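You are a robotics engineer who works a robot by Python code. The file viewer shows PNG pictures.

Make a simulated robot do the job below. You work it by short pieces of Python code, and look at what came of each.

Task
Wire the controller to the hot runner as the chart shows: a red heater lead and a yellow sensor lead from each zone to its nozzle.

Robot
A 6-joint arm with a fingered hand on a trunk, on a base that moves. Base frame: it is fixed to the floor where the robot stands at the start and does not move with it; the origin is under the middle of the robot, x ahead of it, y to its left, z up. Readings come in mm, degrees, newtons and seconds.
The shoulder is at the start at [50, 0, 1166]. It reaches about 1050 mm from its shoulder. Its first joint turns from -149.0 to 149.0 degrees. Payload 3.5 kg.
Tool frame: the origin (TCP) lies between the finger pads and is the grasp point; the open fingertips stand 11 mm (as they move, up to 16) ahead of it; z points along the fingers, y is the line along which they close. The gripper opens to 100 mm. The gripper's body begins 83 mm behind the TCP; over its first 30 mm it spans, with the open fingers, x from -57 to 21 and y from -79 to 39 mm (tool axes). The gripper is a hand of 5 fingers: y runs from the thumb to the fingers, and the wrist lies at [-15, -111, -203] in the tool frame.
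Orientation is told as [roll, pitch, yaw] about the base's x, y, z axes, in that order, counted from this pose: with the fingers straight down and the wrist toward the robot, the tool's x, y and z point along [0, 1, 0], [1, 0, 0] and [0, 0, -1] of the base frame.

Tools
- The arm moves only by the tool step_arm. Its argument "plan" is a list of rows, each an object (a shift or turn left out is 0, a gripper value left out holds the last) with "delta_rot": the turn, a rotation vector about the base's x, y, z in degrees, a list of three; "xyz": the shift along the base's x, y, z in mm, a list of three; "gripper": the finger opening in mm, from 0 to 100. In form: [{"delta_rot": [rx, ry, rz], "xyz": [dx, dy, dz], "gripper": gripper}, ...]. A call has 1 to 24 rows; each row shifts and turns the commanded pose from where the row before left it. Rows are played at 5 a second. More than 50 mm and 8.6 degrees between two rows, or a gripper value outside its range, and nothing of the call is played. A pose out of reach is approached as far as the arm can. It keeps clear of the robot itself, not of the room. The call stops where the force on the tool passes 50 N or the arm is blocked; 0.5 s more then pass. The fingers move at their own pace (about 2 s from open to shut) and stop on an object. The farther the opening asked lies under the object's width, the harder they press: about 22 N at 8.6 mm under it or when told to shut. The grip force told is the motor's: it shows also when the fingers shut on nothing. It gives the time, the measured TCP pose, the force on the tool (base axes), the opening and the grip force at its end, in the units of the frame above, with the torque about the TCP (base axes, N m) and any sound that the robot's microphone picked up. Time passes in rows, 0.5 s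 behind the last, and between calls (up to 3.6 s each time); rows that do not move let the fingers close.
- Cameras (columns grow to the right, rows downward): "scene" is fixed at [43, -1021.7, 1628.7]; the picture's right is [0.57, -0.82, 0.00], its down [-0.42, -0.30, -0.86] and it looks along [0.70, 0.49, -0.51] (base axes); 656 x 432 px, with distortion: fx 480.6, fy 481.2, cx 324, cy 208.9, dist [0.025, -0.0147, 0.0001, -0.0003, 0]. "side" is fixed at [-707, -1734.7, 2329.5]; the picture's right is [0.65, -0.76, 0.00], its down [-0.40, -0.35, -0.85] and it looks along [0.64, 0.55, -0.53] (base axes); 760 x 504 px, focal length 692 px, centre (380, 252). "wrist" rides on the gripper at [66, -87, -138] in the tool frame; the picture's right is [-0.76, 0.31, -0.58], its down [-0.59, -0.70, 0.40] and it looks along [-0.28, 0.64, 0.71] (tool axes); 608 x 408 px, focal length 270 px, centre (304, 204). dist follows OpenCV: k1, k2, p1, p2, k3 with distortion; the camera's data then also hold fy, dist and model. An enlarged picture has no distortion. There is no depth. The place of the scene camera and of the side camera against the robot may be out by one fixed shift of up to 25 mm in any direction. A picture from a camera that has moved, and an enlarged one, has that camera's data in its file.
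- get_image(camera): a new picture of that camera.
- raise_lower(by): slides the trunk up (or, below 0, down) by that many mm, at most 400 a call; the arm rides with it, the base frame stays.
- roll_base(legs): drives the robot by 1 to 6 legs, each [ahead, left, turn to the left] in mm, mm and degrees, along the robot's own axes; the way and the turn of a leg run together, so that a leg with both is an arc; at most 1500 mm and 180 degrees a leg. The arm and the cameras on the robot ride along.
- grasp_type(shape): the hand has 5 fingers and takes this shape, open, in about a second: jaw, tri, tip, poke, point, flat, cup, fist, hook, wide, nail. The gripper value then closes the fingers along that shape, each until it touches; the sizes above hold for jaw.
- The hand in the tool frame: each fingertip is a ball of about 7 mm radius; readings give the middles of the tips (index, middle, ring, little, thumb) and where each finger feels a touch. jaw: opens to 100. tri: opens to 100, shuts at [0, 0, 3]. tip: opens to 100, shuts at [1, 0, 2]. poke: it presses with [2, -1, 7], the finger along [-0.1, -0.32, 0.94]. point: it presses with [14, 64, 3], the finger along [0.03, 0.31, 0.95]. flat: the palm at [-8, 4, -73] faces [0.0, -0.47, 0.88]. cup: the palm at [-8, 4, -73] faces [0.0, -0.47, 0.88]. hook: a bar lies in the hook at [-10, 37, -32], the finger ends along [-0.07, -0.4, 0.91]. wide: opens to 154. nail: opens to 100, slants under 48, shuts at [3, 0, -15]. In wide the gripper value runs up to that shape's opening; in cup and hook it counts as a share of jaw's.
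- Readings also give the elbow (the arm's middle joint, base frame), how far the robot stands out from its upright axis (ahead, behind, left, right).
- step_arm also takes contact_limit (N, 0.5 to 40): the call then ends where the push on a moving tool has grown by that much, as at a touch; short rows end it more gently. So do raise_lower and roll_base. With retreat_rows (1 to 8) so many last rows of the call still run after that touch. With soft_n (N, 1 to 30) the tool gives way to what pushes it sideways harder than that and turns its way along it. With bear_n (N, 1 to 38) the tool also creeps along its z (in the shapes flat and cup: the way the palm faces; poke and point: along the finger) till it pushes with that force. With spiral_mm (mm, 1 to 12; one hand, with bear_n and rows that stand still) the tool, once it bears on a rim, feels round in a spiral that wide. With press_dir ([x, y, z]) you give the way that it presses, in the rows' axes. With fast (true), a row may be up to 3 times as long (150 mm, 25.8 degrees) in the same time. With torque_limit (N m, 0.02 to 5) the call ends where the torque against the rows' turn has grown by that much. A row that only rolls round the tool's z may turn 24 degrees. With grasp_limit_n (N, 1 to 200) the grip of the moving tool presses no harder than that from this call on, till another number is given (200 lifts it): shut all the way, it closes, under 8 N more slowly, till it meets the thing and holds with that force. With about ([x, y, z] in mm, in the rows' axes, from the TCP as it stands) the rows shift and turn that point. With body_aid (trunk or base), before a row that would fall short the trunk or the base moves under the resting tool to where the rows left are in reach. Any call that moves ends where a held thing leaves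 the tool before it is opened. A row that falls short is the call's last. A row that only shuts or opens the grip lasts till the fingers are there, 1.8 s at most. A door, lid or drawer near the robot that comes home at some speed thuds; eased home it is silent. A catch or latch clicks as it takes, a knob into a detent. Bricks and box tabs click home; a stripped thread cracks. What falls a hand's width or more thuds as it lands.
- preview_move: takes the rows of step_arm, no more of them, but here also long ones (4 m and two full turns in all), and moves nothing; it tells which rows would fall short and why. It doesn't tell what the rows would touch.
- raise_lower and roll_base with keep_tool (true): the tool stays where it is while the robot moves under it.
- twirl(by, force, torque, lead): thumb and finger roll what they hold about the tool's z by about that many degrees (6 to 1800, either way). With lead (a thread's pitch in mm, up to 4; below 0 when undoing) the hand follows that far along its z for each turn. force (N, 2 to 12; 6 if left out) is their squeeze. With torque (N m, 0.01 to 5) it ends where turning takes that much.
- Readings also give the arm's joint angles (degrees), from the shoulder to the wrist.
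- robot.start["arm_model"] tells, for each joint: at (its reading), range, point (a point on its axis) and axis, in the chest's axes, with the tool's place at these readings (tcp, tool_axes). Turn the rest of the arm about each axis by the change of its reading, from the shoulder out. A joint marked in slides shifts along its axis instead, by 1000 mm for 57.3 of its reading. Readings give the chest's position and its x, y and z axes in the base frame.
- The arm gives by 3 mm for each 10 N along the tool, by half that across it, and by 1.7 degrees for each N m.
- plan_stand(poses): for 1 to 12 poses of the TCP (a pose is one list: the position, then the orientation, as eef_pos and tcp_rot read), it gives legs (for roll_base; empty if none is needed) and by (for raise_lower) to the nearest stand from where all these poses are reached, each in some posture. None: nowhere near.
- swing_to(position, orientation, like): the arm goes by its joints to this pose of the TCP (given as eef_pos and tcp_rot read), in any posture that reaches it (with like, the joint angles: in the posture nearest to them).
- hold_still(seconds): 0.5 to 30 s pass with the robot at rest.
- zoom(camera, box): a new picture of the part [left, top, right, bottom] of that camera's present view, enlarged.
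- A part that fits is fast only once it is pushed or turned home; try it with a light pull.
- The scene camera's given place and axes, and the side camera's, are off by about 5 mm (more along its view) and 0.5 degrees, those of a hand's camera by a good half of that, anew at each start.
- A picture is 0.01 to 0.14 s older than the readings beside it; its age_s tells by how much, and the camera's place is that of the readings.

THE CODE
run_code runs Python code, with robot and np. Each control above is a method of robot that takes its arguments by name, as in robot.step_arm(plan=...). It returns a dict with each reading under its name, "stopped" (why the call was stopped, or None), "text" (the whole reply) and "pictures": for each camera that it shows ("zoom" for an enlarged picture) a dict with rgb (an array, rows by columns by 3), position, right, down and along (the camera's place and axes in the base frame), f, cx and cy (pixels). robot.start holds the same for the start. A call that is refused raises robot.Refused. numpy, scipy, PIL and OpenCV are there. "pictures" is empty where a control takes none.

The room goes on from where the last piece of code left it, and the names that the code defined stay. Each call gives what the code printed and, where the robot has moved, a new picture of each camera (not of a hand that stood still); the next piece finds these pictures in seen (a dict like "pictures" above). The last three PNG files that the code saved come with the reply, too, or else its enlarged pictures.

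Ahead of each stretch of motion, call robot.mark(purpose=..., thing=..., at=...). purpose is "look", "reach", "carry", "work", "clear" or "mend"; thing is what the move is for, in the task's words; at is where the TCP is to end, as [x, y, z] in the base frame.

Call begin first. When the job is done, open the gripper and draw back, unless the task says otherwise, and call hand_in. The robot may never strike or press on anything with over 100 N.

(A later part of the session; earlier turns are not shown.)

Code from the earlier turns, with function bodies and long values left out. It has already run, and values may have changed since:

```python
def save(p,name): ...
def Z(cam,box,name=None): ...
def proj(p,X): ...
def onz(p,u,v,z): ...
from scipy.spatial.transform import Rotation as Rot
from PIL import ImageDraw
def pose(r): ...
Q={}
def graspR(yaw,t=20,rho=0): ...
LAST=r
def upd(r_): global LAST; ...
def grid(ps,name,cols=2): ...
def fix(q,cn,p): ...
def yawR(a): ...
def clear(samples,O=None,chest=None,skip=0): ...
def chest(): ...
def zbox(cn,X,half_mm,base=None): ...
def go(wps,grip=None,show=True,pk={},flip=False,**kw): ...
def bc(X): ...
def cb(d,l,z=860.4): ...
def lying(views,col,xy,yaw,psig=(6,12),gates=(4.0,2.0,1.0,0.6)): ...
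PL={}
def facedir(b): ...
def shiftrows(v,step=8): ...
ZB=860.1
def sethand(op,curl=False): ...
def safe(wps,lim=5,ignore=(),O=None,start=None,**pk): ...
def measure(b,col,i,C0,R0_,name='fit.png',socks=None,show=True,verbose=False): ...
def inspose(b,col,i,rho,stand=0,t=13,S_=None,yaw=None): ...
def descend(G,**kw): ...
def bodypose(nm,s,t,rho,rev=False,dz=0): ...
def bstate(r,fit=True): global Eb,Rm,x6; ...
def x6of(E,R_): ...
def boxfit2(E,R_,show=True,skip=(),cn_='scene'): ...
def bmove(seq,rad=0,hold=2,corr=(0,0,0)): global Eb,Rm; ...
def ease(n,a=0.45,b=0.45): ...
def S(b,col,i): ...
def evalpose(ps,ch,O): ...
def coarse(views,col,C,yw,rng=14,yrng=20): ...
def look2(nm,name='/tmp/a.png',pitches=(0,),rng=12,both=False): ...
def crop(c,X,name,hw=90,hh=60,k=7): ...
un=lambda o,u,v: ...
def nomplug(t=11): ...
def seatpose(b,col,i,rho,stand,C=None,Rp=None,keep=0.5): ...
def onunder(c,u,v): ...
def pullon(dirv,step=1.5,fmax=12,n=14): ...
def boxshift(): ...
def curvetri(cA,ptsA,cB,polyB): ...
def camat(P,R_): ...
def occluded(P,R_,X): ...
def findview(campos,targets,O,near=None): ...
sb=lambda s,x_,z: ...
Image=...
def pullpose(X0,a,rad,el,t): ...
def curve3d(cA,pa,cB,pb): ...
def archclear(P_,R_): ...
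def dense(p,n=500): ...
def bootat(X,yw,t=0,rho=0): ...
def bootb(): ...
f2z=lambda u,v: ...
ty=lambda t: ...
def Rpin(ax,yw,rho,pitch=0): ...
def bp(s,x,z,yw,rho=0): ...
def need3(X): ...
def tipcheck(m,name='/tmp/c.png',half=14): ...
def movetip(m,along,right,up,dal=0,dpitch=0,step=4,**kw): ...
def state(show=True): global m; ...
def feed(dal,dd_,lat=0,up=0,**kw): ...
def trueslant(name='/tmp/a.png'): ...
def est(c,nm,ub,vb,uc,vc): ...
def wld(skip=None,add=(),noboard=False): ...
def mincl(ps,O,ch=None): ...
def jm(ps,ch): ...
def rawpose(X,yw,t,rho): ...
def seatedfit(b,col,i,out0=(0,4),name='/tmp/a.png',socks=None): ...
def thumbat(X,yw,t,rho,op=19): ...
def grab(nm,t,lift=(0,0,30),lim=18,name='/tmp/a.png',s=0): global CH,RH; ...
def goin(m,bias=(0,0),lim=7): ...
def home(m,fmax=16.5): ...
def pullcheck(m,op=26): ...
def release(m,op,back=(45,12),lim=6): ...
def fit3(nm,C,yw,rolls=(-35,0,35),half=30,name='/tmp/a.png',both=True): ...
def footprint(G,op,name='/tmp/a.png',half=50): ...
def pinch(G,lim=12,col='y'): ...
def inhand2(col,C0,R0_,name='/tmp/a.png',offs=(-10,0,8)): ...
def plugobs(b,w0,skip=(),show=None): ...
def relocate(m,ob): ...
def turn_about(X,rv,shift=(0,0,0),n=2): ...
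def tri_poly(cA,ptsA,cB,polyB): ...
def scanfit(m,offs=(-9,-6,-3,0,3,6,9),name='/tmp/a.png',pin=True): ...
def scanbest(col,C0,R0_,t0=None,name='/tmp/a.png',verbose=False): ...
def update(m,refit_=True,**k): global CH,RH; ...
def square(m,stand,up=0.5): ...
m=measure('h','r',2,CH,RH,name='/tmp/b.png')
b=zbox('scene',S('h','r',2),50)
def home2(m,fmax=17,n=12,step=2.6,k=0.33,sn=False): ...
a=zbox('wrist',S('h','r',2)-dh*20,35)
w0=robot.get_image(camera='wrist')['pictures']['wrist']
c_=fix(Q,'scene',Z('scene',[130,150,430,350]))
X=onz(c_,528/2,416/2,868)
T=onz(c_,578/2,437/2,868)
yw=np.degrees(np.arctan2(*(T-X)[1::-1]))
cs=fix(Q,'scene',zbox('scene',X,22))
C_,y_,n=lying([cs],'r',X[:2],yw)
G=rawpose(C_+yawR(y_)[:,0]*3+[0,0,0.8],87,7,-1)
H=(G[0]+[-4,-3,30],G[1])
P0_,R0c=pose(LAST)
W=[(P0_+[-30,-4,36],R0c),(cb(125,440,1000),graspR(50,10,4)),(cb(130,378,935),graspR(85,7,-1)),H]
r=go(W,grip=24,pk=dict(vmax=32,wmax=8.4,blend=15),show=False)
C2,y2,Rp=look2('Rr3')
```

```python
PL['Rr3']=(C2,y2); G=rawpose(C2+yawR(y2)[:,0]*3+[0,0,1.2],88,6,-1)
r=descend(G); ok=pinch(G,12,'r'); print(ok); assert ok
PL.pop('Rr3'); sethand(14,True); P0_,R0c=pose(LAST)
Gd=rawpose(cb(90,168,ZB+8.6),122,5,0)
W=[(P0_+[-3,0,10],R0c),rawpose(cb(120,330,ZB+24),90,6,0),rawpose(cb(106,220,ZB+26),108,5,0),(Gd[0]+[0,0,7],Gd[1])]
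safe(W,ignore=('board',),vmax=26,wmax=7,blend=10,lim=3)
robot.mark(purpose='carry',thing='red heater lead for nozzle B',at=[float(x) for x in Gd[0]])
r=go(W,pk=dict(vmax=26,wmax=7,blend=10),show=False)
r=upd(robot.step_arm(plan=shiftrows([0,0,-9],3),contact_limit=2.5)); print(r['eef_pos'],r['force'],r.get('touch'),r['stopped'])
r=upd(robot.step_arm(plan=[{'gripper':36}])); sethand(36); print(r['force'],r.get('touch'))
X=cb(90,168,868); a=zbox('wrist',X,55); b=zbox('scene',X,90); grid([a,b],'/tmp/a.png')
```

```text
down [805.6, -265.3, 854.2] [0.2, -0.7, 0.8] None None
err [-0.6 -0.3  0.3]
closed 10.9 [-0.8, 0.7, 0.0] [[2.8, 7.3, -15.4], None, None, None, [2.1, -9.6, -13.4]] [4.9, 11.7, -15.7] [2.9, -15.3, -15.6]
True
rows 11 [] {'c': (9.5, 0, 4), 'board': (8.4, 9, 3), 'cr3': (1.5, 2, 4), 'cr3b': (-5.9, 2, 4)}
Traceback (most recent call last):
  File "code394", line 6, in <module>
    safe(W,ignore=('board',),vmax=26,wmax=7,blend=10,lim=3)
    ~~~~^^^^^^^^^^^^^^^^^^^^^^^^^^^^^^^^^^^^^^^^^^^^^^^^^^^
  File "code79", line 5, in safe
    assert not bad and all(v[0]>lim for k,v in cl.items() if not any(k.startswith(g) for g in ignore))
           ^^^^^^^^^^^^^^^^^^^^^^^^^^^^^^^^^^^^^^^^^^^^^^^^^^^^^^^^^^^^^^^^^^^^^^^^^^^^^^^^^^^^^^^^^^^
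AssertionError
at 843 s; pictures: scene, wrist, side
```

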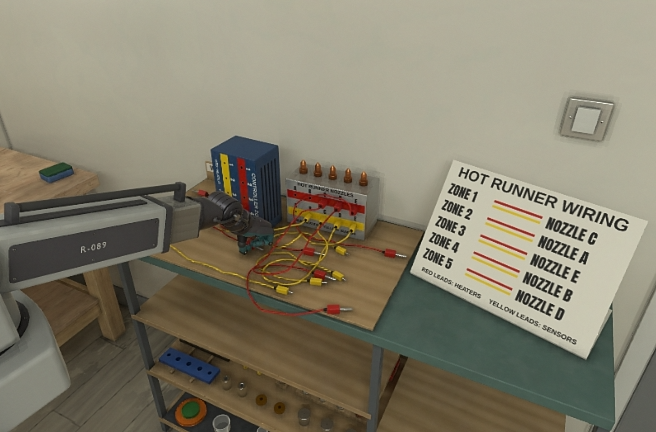

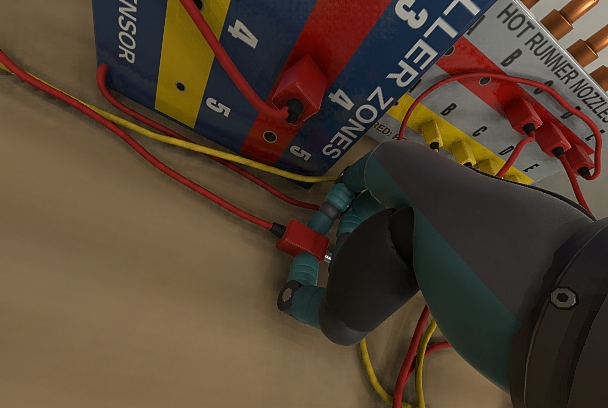

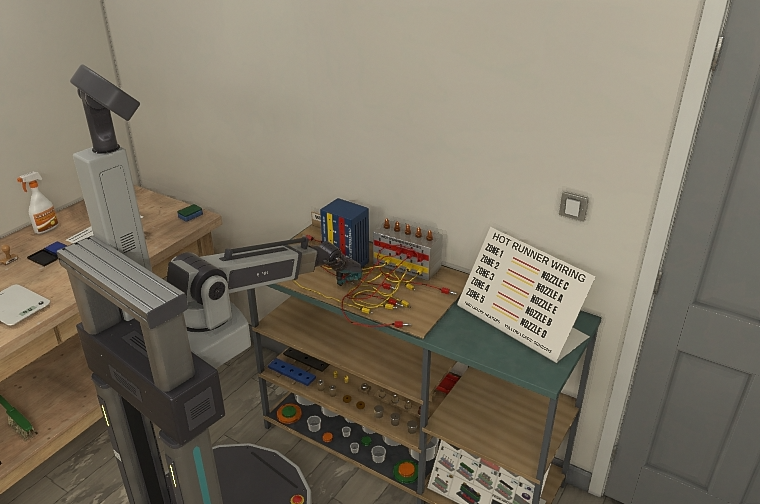

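```python
W=[(P0_+[-4,0,8],R0c),rawpose(cb(102,362,ZB+18),92,6,2),rawpose(cb(96,290,ZB+19),100,6,2),rawpose(cb(94,215,ZB+22),114,5,1),(Gd[0]+[0,0,7],Gd[1])]
safe(W,ignore=('board',),vmax=26,wmax=7,blend=10,lim=4)
robot.mark(purpose='carry',thing='red heater lead for nozzle B',at=[float(x) for x in Gd[0]])
r=go(W,pk=dict(vmax=26,wmax=7,blend=10),show=False)
r=upd(robot.step_arm(plan=shiftrows([0,0,-9],3),contact_limit=2.5)); print(r['eef_pos'],r['force'],r.get('touch'),r['stopped'])
r=upd(robot.step_arm(plan=[{'gripper':36}])); sethand(36); print(r['force'],r.get('touch'))
X=cb(90,168,868); a=zbox('wrist',X,55); b=zbox('scene',X,90); grid([a,b],'/tmp/a.png')
```

```text
rows 11 [] {'board': (8.4, 9, 3), 'cr3b': (13.5, 2, 4)}
[722.7, -74.2, 854.4] [-0.1, 1.0, 0.9] [[2.6, 8.3, -15.4], None, None, None, [1.2, -7.5, -14.4]] stopped in row 3: the force on the tool changed by as much as was asked; the commanded pose now lies on the row's line, as far along as the tool got
[0.4, -1.2, -0.2] None
at 850 s; pictures: scene, wrist, side, a.png
```

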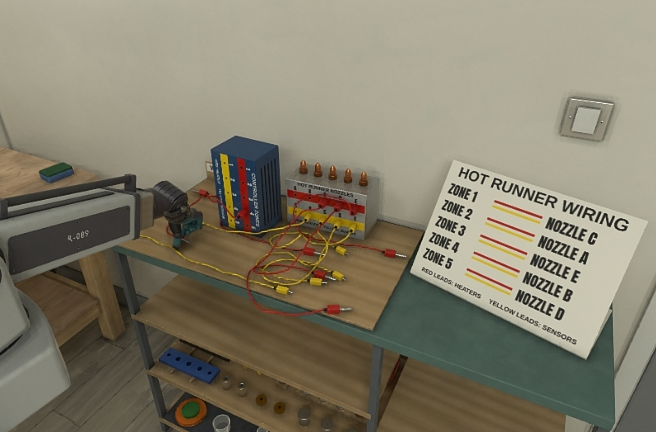

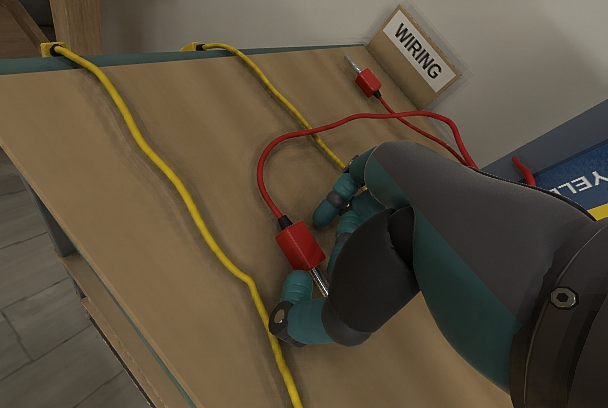

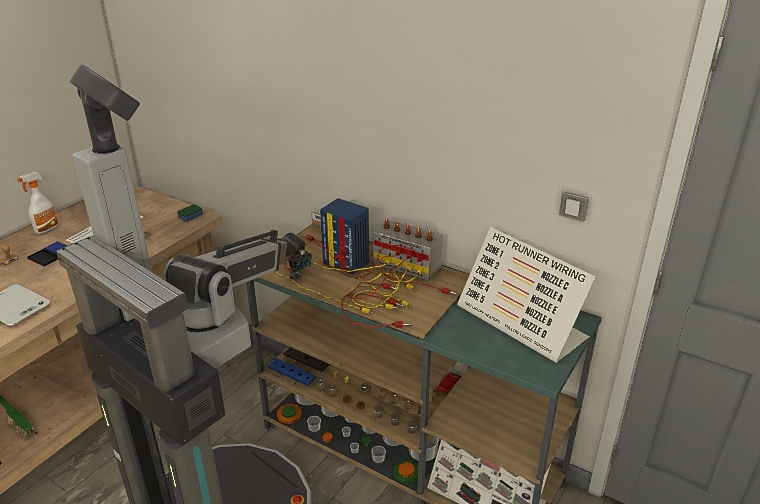

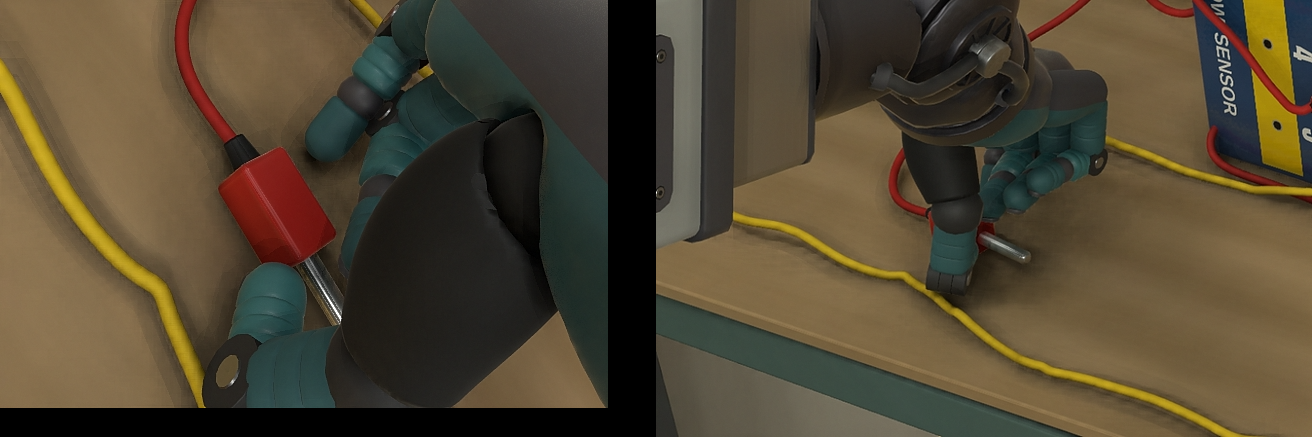

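```python
P0_,R0c=pose(LAST)
W=[(P0_+R0c@np.array([-2,-2,0])+[0,0,10],R0c),(P0_+[0,-3,32],R0c),(P0_+[8,-5,44],graspR(92,5,0))]
robot.mark(purpose='reach',thing='red heater lead for nozzle B',at=[float(x) for x in P0_])
r=go(W,pk=dict(vmax=22,wmax=8.4,blend=8,end_slow=0.6),show=False)
cw=fix(Q,'wrist',robot.get_image(camera='wrist')['pictures']['wrist'])
a=zbox('wrist',X,75); b=zbox('scene',X,90); grid([a,b],'/tmp/b.png')
PL['Rr3']=(cb(84,165,868),-95); C2,y2,Rp=look2('Rr3',rng=16); print(bc(C2))
```

```text
Rr3 was [717.1 -72.6] -95 now [713.3 -72.1 868.5] pitch,yaw,roll [ -0.1 -89.5  -1.3] [(509, 1)] 62.5
[ 80.3 163.9]
at 851 s; pictures: scene, wrist, side, b.png, a.png
```

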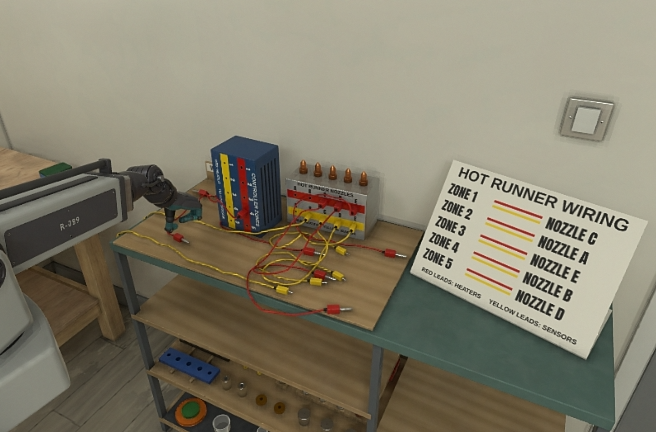

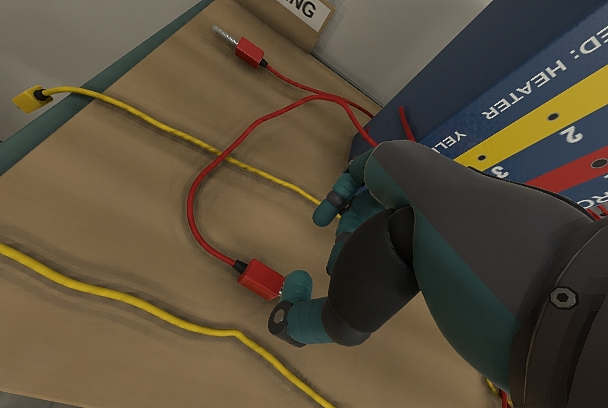

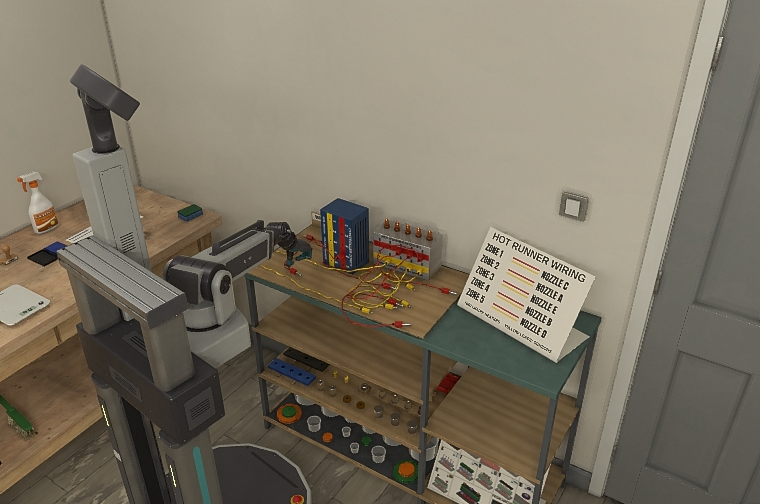

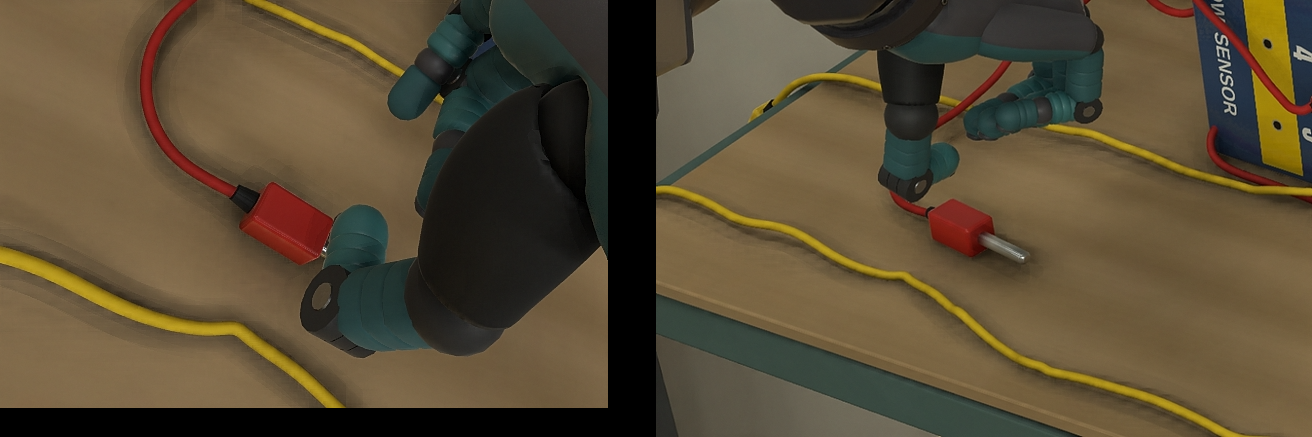

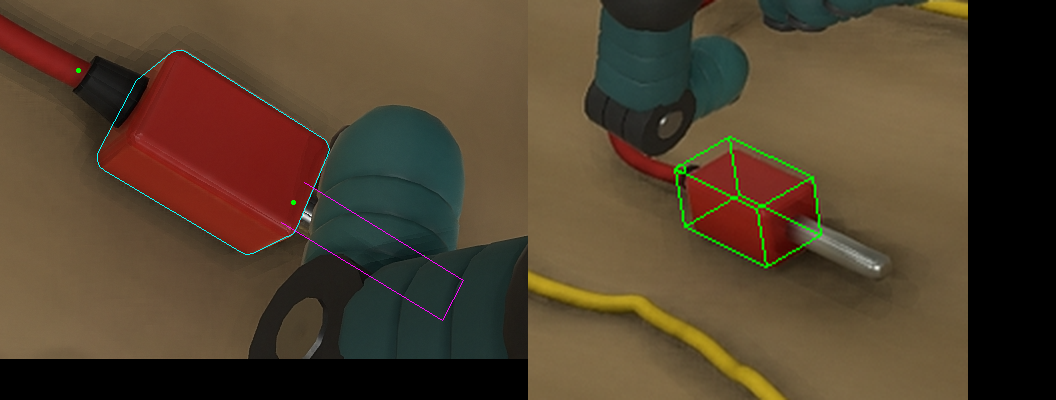

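```python
PL['Rr3']=(C2,y2); sethand(25)
for t in (8,13):
  for rho in (0,4,7):
    G=bodypose('Rr3',-4,t,rho); H=(G[0]+[0,0,28],G[1]); print(t,rho,evalpose([G,H],chest()[0],wld('Rr3',noboard=True)))
sethand(14,True)
print(S('c','r',0),S('c','r',1),S('c','y',3),facedir('c'),Q['ca'])
for i in (0,1):
  for rho in (-10,0,10,20):
    ps=[inspose('c','r',i,rho,s_,t=12) for s_ in (60,-3)]; print(i,rho,evalpose(ps,chest()[0],wld('Rr3')))
```

```text
8 0 (-1, np.float64(5.1), -40, (10.3, 'c', 16), array([   8., -116., -154.]))
8 4 (2, np.float64(5.8), -36, (20.4, 'c', 16), array([   6., -113., -154.]))
8 7 (5, np.float64(6.4), -34, (28.3, 'c', 16), array([   5., -110., -154.]))
13 0 (-3, np.float64(4.7), -41, (11.5, 'c', 16), array([   4., -118., -152.]))
13 4 (1, np.float64(5.4), -38, (21.6, 'c', 16), array([   3., -114., -151.]))
13 7 (3, np.float64(6.0), -35, (29.4, 'c', 16), array([   2., -112., -151.]))
[ 842.4 -209.3 1069. ] [ 842.3 -209.2 1024.1] [ 836.9 -154.4  934.3] [1.  0.1 0. ] -84.5
0 -10 (22, np.float64(4.9), 22, (5.3, 'c', 3), array([-48., -92., 106.]))
0 0 (24, np.float64(4.5), 24, (5.3, 'c', 3), array([-39., -90., 105.]))
0 10 (25, np.float64(4.2), 25, (5.3, 'c', 3), array([-29., -89., 103.]))
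0 20 (26, np.float64(4.0), 26, (5.3, 'c', 3), array([-18., -88., 101.]))
1 -10 (25, np.float64(5.0), 25, (5.3, 'c', 3), array([-48., -89., 109.]))
1 0 (27, np.float64(4.5), 27, (5.3, 'c', 3), array([-39., -87., 107.]))
1 10 (29, np.float64(4.1), 29, (5.3, 'c', 3), array([-29., -85., 105.]))
1 20 (31, np.float64(3.8), 31, (5.3, 'c', 3), array([-18., -84., 102.]))
at 851 s; pictures: none, as the robot has not moved
```

```python
sethand(25)
for cx in (121,161):
 for cy in (-60,0,60,120):
  ch=np.array([cx,cy,1215.]); o=[]
  for t,rho,yw in ((10,5,-86),(12,7,-86)):
    G=rawpose(np.r_[C2[:2],ZB+8.5]+yawR(y2)[:,0]*-4,yw,t,rho); e=evalpose([G,(G[0]+[0,0,28],G[1])],ch,wld('Rr3',noboard=True)); o.append((e[0],e[1],e[4].tolist()))
  e1=evalpose([inspose('c','r',0,0,s_,t=12) for s_ in (60,-3)],ch,wld('Rr3')); e2=evalpose([inspose('c','y',3,0,s_,t=15) for s_ in (60,-3)],ch,wld('Rr3'))
  e3=evalpose([rawpose(cb(173,385,ZB+7),92,8,0)],ch,wld('Rr3',noboard=True))
  print(cx,cy,o,e1[:2],e2[:2],e3[:2])
print(LAST['robot x, y, heading'],LAST['stands out'],LAST['chest position'])
```

```text
121 -60 [(-4, np.float64(9.0), [-8.0, -111.0, -176.0]), (-3, np.float64(9.2), [-10.0, -109.0, -175.0])] (38, np.float64(3.0)) (41, np.float64(2.5)) (37, np.float64(9.0))
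121 0 [(-6, np.float64(9.2), [-11.0, -110.0, 178.0]), (-8, np.float64(9.1), [-12.0, -108.0, 180.0])] (41, np.float64(3.5)) (41, np.float64(2.7)) (38, np.float64(8.4))
121 60 [(-1, np.float64(8.9), [-14.0, -109.0, 172.0]), (-3, np.float64(9.3), [-15.0, -107.0, 174.0])] (44, np.float64(4.4)) (41, np.float64(3.3)) (38, np.float64(6.6))
121 120 [(4, np.float64(8.4), [-17.0, -108.0, 167.0]), (2, np.float64(8.9), [-18.0, -106.0, 169.0])] (45, np.float64(5.6)) (41, np.float64(4.2)) (39, np.float64(4.6))
161 -60 [(-4, np.float64(7.4), [-8.0, -110.0, -176.0]), (-2, np.float64(7.0), [-9.0, -108.0, -174.0])] (38, np.float64(0.7)) (40, np.float64(0.3)) (36, np.float64(7.0))
161 0 [(-7, np.float64(7.3), [-11.0, -109.0, 178.0]), (-8, np.float64(6.8), [-12.0, -107.0, 180.0])] (41, np.float64(1.3)) (40, np.float64(0.5)) (37, np.float64(8.7))
161 60 [(-1, np.float64(7.5), [-14.0, -108.0, 172.0]), (-3, np.float64(7.0), [-15.0, -106.0, 174.0])] (44, np.float64(2.2)) (40, np.float64(1.1)) (38, np.float64(8.5))
161 120 [(5, np.float64(8.0), [-17.0, -107.0, 167.0]), (3, np.float64(7.6), [-18.0, -105.0, 168.0])] (44, np.float64(3.5)) (40, np.float64(2.1)) (38, np.float64(6.4))
[124.3, -292.8, -0.1] [673.0, 346.0, 314.0, 316.0] [121.3, -288.5, 1214.7]
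at 851 s; pictures: none, as the robot has not moved
```

```python
ps_=robot.get_image(camera='side')['pictures']['side']; cs=fix(Q,'side',ps_); pc_=robot.get_image(camera='scene')['pictures']['scene']; cc=fix(Q,'scene',pc_)
print('leg foot (scene)',onz(cc,112,340,0).round())
for z in (750,800,850,900): print(z,'bench front edge',onz(cs,217,222,z).round(),onz(cs,8,318,z).round(),'scene',onz(cc,98,186,z).round())
im=Image.fromarray(np.asarray(cs['rgb'])).resize((1520,1008),Image.LANCZOS); dr=ImageDraw.Draw(im)
for cy,colr in ((-293,(0,255,0)),(118,(255,0,0))):
    a=np.linspace(0,2*np.pi,60); uv=proj(cs,np.c_[124+330*np.cos(a),cy+330*np.sin(a),0*a+200])*2; dr.line([tuple(p) for p in uv],fill=colr)
im.save('/tmp/a.png')
```

```text
leg foot (scene) [759. 632.   0.]
750 bench front edge [876. 626. 750.] [-79. 639. 750.] scene [867. 594. 750.]
800 bench front edge [826. 551. 800.] [-99. 563. 800.] scene [821. 501. 800.]
850 bench front edge [776. 475. 850.] [-119.  487.  850.] scene [774. 408. 850.]
900 bench front edge [725. 400. 900.] [-138.  412.  900.] scene [728. 316. 900.]
at 851 s; pictures: a.png
```

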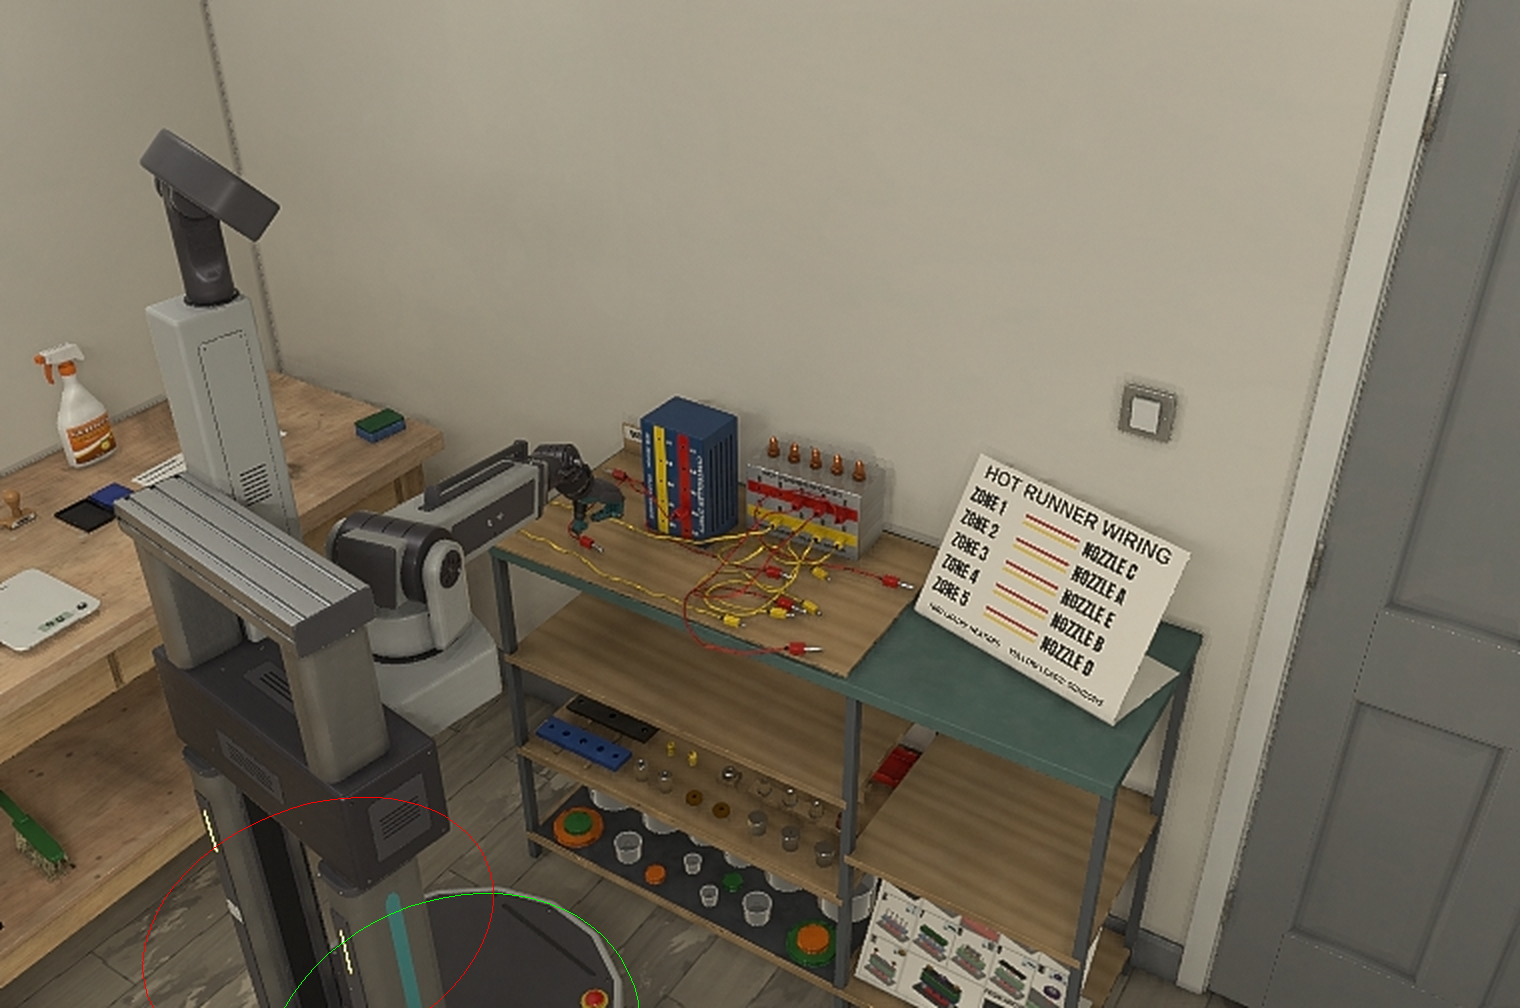

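```python
P0_,R0c=pose(LAST); sethand(30)
W=[(cb(72,168,912),graspR(10,8,4))]
safe(W,vmax=30,wmax=8.4)
r=go(W,grip=26,pk=dict(vmax=30,wmax=8.4),show=False)
r=upd(robot.roll_base(legs=[[15,415,0]],keep_tool=True)); print(r['stopped'],r['eef_pos'],r['robot x, y, heading'],r['chest position'],r['joint angles'])
sethand(25)
G=rawpose(np.r_[C2[:2],ZB+8.8]+yawR(y2)[:,0]*-4,-87,10,5); H=(G[0]+[0,0,28],graspR(-87,10,7))
W=[(cb(68,165,905),graspR(-45,10,10)),H]
safe(W,vmax=30,wmax=8.4,ignore=('Rr3',)); print(evalpose([G],chest()[0],wld('Rr3')))
r=go(W,grip=25,pk=dict(vmax=30,wmax=8.4,blend=8),show=False)
C2,y2,Rp=look2('Rr3')
```

```text
rows 12 [] {}
None [706.0, -78.4, 912.2] [131.7, -82.7, 0.3] [127.3, -80.2, 1214.1] [-11.0, 78.6, 0.0, 0.4, -34.3, -74.7, 102.4]
rows 14 [(11, 6, np.float64(178.2)), (12, 6, np.float64(-176.1)), (13, 6, np.float64(-173.3)), (12, 'self', np.float64(-34.0)), (13, 'self', np.float64(-34.5))] {'Rr3': (14.9, 12, 3)}
Traceback (most recent call last):
  File "code400", line 9, in <module>
    safe(W,vmax=30,wmax=8.4,ignore=('Rr3',)); print(evalpose([G],chest()[0],wld('Rr3')))
    ~~~~^^^^^^^^^^^^^^^^^^^^^^^^^^^^^^^^^^^^
  File "code79", line 5, in safe
    assert not bad and all(v[0]>lim for k,v in cl.items() if not any(k.startswith(g) for g in ignore))
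           ^^^^^^^^^^^^^^^^^^^^^^^^^^^^^^^^^^^^^^^^^^^^^^^^^^^^^^^^^^^^^^^^^^^^^^^^^^^^^^^^^^^^^^^^^^^
AssertionError
at 859 s; pictures: scene, wrist, side
```

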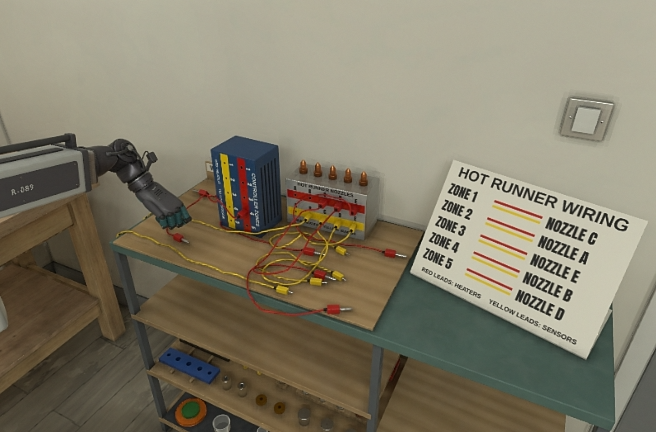

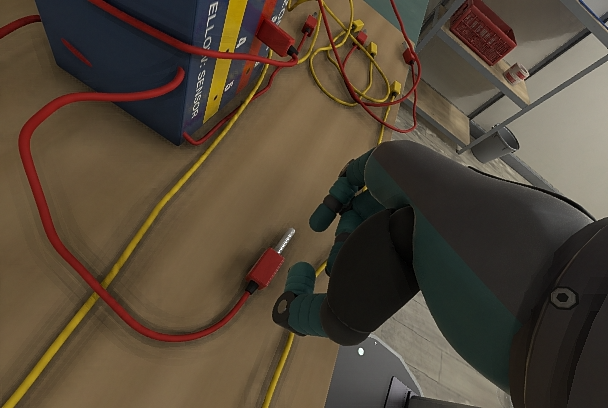

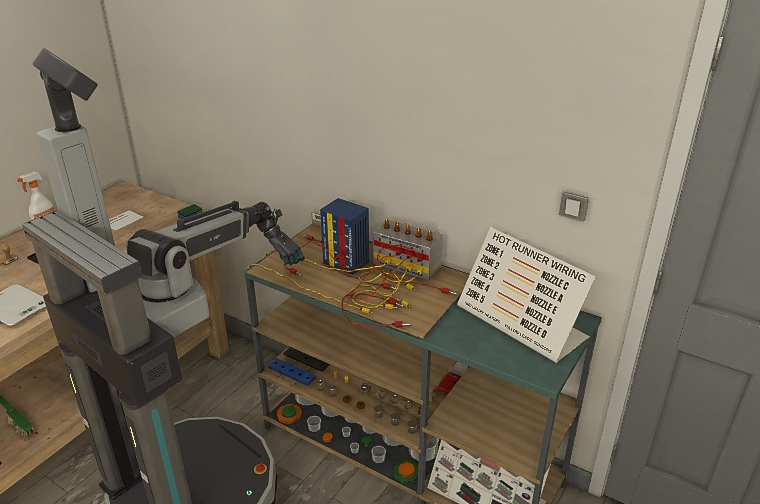

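```python
W=[(cb(68,165,905),graspR(-45,10,10))]; safe(W,vmax=30,wmax=8.4,ignore=('Rr3',))
r=go(W,grip=25,pk=dict(vmax=30,wmax=8.4),show=False)
r=upd(robot.roll_base(legs=[[0,210,0]],keep_tool=True)); print(r['stopped'],r['eef_pos'],r['robot x, y, heading'],r['chest position'],r['joint angles'])
W=[H]; safe(W,vmax=30,wmax=8.4,ignore=('Rr3',)); print(evalpose([G],chest()[0],wld('Rr3')))
r=go(W,pk=dict(vmax=30,wmax=8.4,blend=8),show=False)
C2,y2,Rp=look2('Rr3')
```

```text
rows 9 [] {}
None [701.7, -70.9, 904.7] [131.4, 130.3, -0.0] [129.6, 131.8, 1213.1] [11.9, 80.1, 0.0, 4.6, -27.3, -88.9, 129.8]
rows 7 [] {'Rr3': (14.9, 5, 3)}
(4, np.float64(8.7), 10, (-0.0, 'board', 3), array([ -17., -105.,  168.]))
Rr3 was [713.3 -72.1] -89.5 now [715.1 -72.4 868.2] pitch,yaw,roll [  0.1 -89.7   0.3] [(356, 37)] 9.5
at 868 s; pictures: scene, wrist, side, a.png
```

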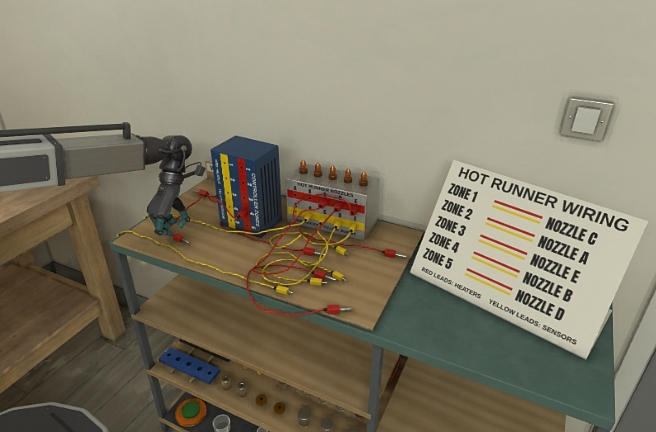

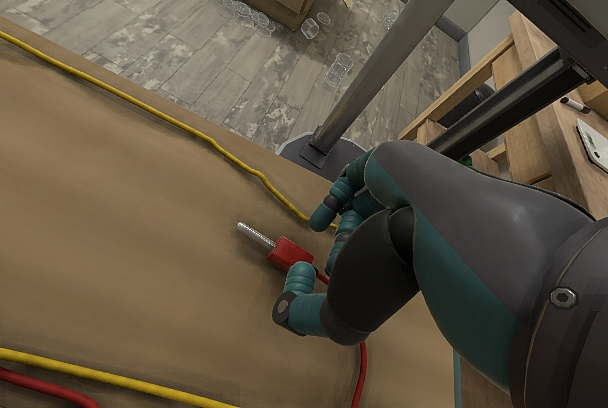

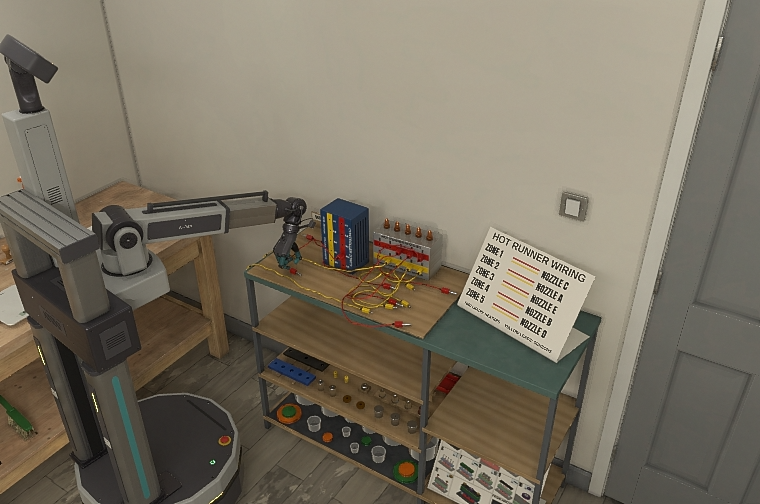

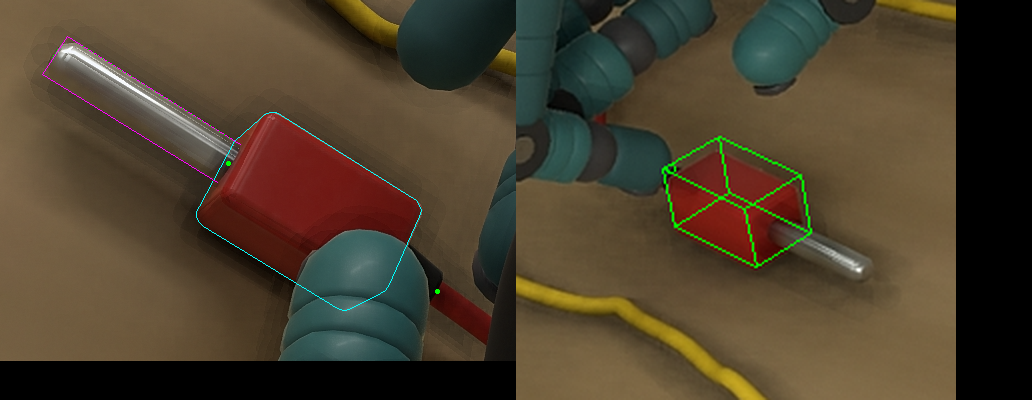

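```python
PL['Rr3']=(C2,y2); G=rawpose(np.r_[C2[:2],ZB+8.6]+yawR(y2)[:,0]*-5,-88,13,3); print(evalpose([G],chest()[0],wld('Rr3')))
r=descend(G); ok=pinch(G,18,'r'); print(ok); assert ok
PL.pop('Rr3'); sethand(14,True); P0_,R0c=pose(LAST); nF=facedir('c')
CH,RH=np.array([9.0,-0.5,-12.5]),Rot.from_euler('z',-3,degrees=True).as_matrix()@ty(11.5)
Gs=seatpose('c','r',0,0,26)
W=[(P0_+[0,0,14],graspR(-87,13,5)),rawpose(cb(70,175,ZB+80),-50,13,10),rawpose(cb(68,250,ZB+175),-8,13,4),(Gs[0]-nF*22,Gs[1]),Gs]
safe(W,vmax=32,wmax=8,blend=18,ignore=('board',),lim=5)
robot.mark(purpose='carry',thing='red heater lead for nozzle B, parked in the controller',at=[float(x) for x in seatpose('c','r',0,0,-18)[0]])
r=go(W,pk=dict(vmax=32,wmax=8,blend=18,acc=0.3))
m=measure('c','r',0,CH,RH,name='/tmp/b.png'); m['C'],m['Rm']=CH,RH; update(m,t0=11.5)
b=zbox('scene',S('c','r',2)-nF*50,130); save(b,'/tmp/c.png')
```

```text
(2, np.float64(8.2), 8, (0.5, 'board', 3), array([ -19., -107.,  170.]))
down [715.3, -64.3, 853.5] [-0.9, 0.0, 3.7] [[-1.2, 18.2, -7.5], None, None, None, None] None
err [0.1 1.3 0.5]
closed 10.8 [-0.6, 0.2, 0.5] [[4.0, 8.6, -15.0], None, None, None, [3.6, -8.1, -15.0]] [4.7, 11.8, -15.1] [3.1, -14.0, -14.2]
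True
rows 16 [] {}
stopped: None | t: 875.9 | eef_pos: [766.6, -214.9, 1052.9] | tcp_rot: [12.0, -0.2, -87.8] | force: [-0.9, 0.2, -1.5] | moment: [-0.05, 0.0, -0.02] | grip_width: 11.4 | grasp_force: 8.0 | fingertips: [[3.1, 12.8, -14.6], [-7.7, -15.9, -50.0], [-22.4, -18.6, -55.9], [-32.2, -16.9, -63.5], [5.0, -12.8, -15.8]] | touch: [[3.8, 9.3, -15.0], None, None, None, [4.0, -8.4, -14.5]] | joint angles: [24.3, 93.4, 0.0, 5.7, -30.1, -68.3, 72.6] | joints allow a turn about the tool's z of: [80.0, -200.0]
shift [-1.0, 0.25, -0.21, -0.19, 0.02, 1.07] {('y', 0): (0.57, [-0.5, 0.2]), ('y', 1): (0.54, [0.3, -0.7]), ('y', 2): (0.57, [-0.4, -0.1]), ('y', 3): (0.62, [-0.6, 0.5]), ('y', 4): (0.52, [1.2, -0.9]), ('r', 0): (0.49, [0.2, 0.3]), ('r', 1): (0.47, [0.9, -0.8]), ('r', 2): (0.43, [0.2, 0.3]), ('r', 4): (0.16, [-1.3, 2.4])}
plug [ 10.1   1.1 -13.3] [ 8.3  8.4 -0.1] [(381, 28)] cost 20.3 | tip [52.6  7.4 -7.1] | tip-socket along,right,up [-25.74, 11.65, 2.7] axis right,up deg [11.5  3.6]
in hand [ 10.    1.1 -13.3] [8.6 8.7 0.1] [(381, 29)] cost 21.3 tips yaw 4.2 scores [15, 1, -12, -19, 8, 24, 30, 41, -14]
tip-socket along,right,up [-25.78, 11.85, 2.44] axis right,up [11.8  3.3]
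at 876 s; pictures: scene, wrist, side, b.png, a.png, c.png
```

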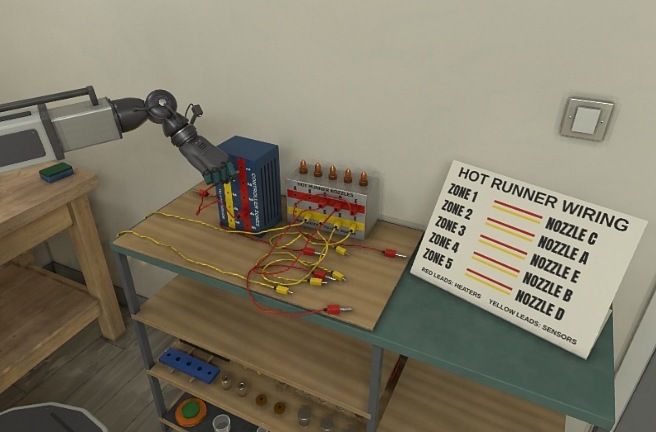

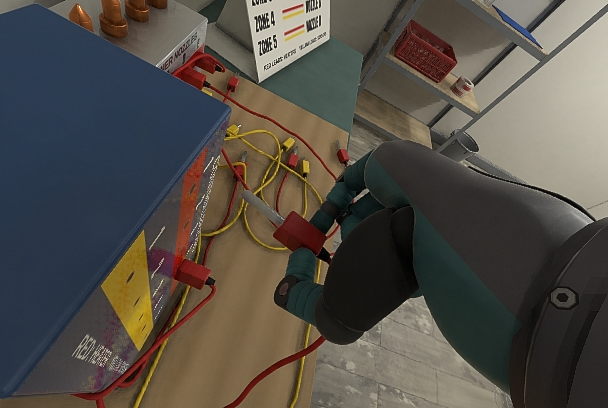

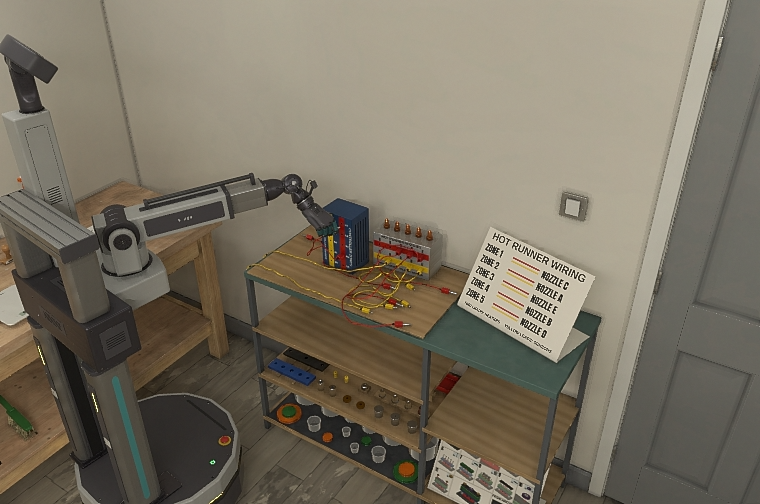

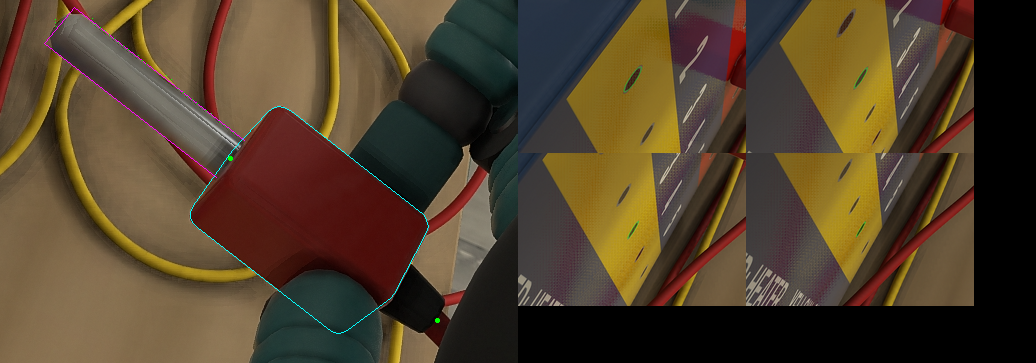

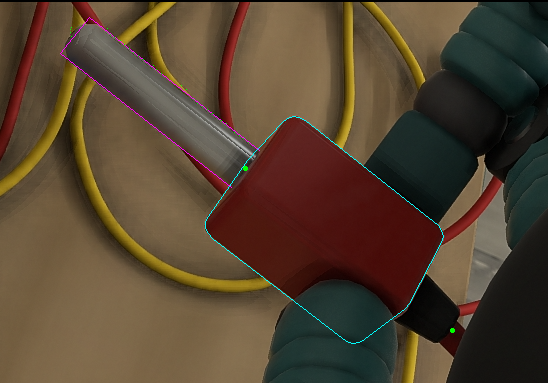

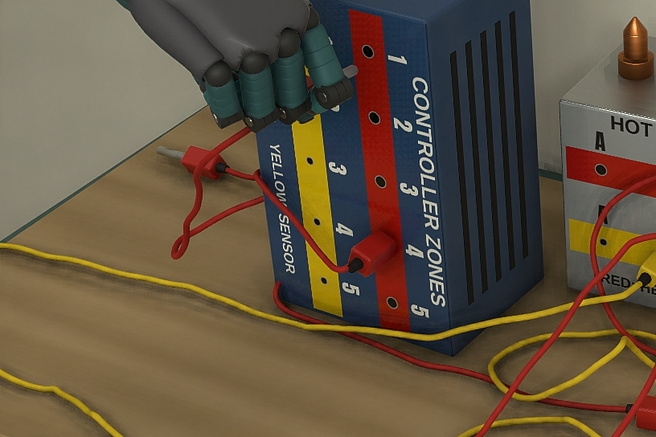

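```python
square(m,9); update(m,t0=10)
cs=tipcheck(m)
```

```text
in hand [  9.4   0.5 -13.3] [8.8 3.8 0. ] [(396, 30)] cost 13.1 tips yaw 3.5 scores [26, 19, -8, -29, -33, -11, 3, 13, -34]
tip-socket along,right,up [-9.87, -2.8, 0.46] axis right,up [-4.8  0.6]
5 mm along wrist ray = [ 1.  -2.5 -4.2] px [20.4 28.6] off [9.3 0.6]
at 877 s; pictures: scene, wrist, side, a.png, c.png
```

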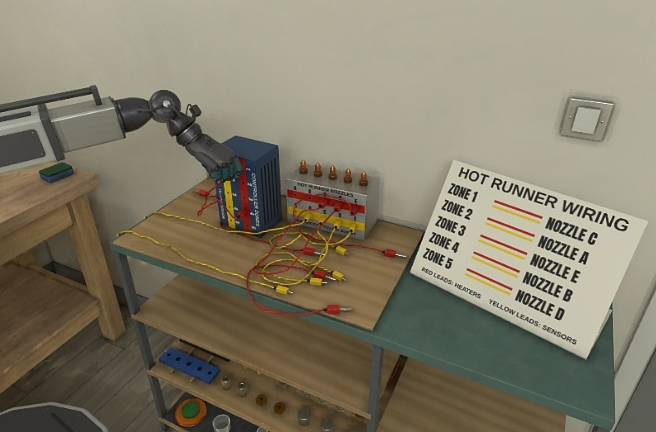

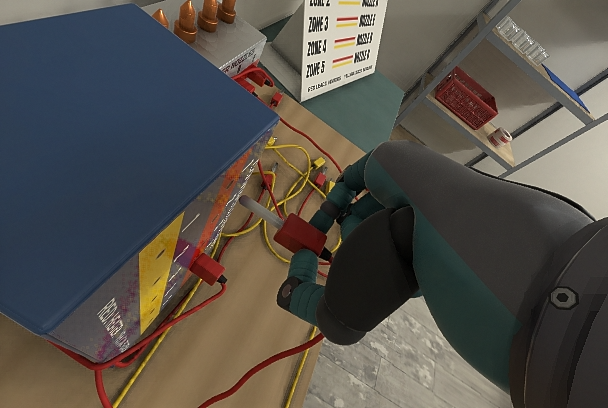

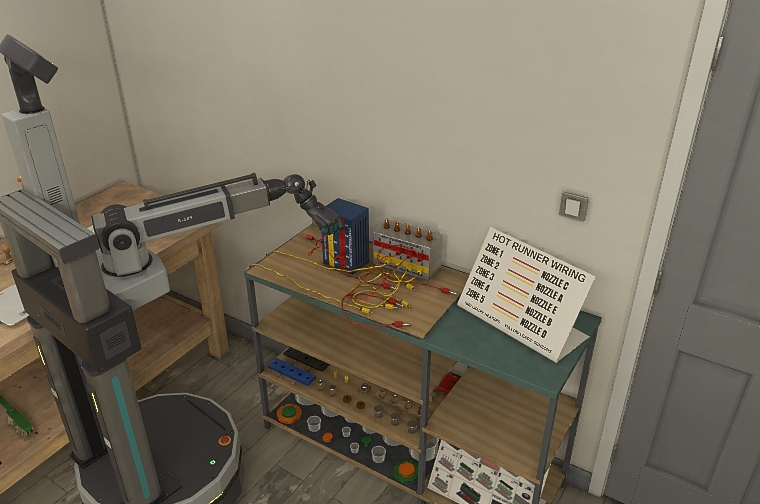

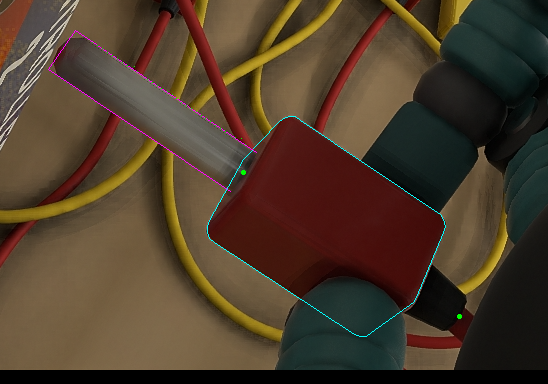

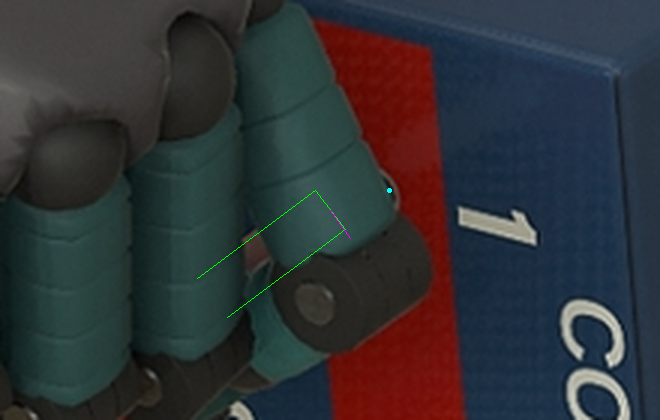

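```python
square(m,4.5); update(m,t0=9,name=None)
r,dp=goin(m,lim=6.5); print(r['moment'],r['grasp_force'])
a=zbox('wrist',S('c','r',0)-nF*22,32); save(a,'/tmp/a.png')
```

```text
in hand [  8.9  -0.1 -13.2] [9.1 0.  0.2] [(411, 31)] cost 9.5 tips yaw -3.1 scores [19, 13, -5, -26, -38, -20, 9, 26, -38]
tip-socket along,right,up [-4.46, -4.86, -1.41] axis right,up [-3.7  0.2]
depth 18.2 [-5.1, 1.3, 0.3] None None
[0.02, -0.09, -0.01] 18.1
at 881 s; pictures: scene, wrist, side, a.png
```

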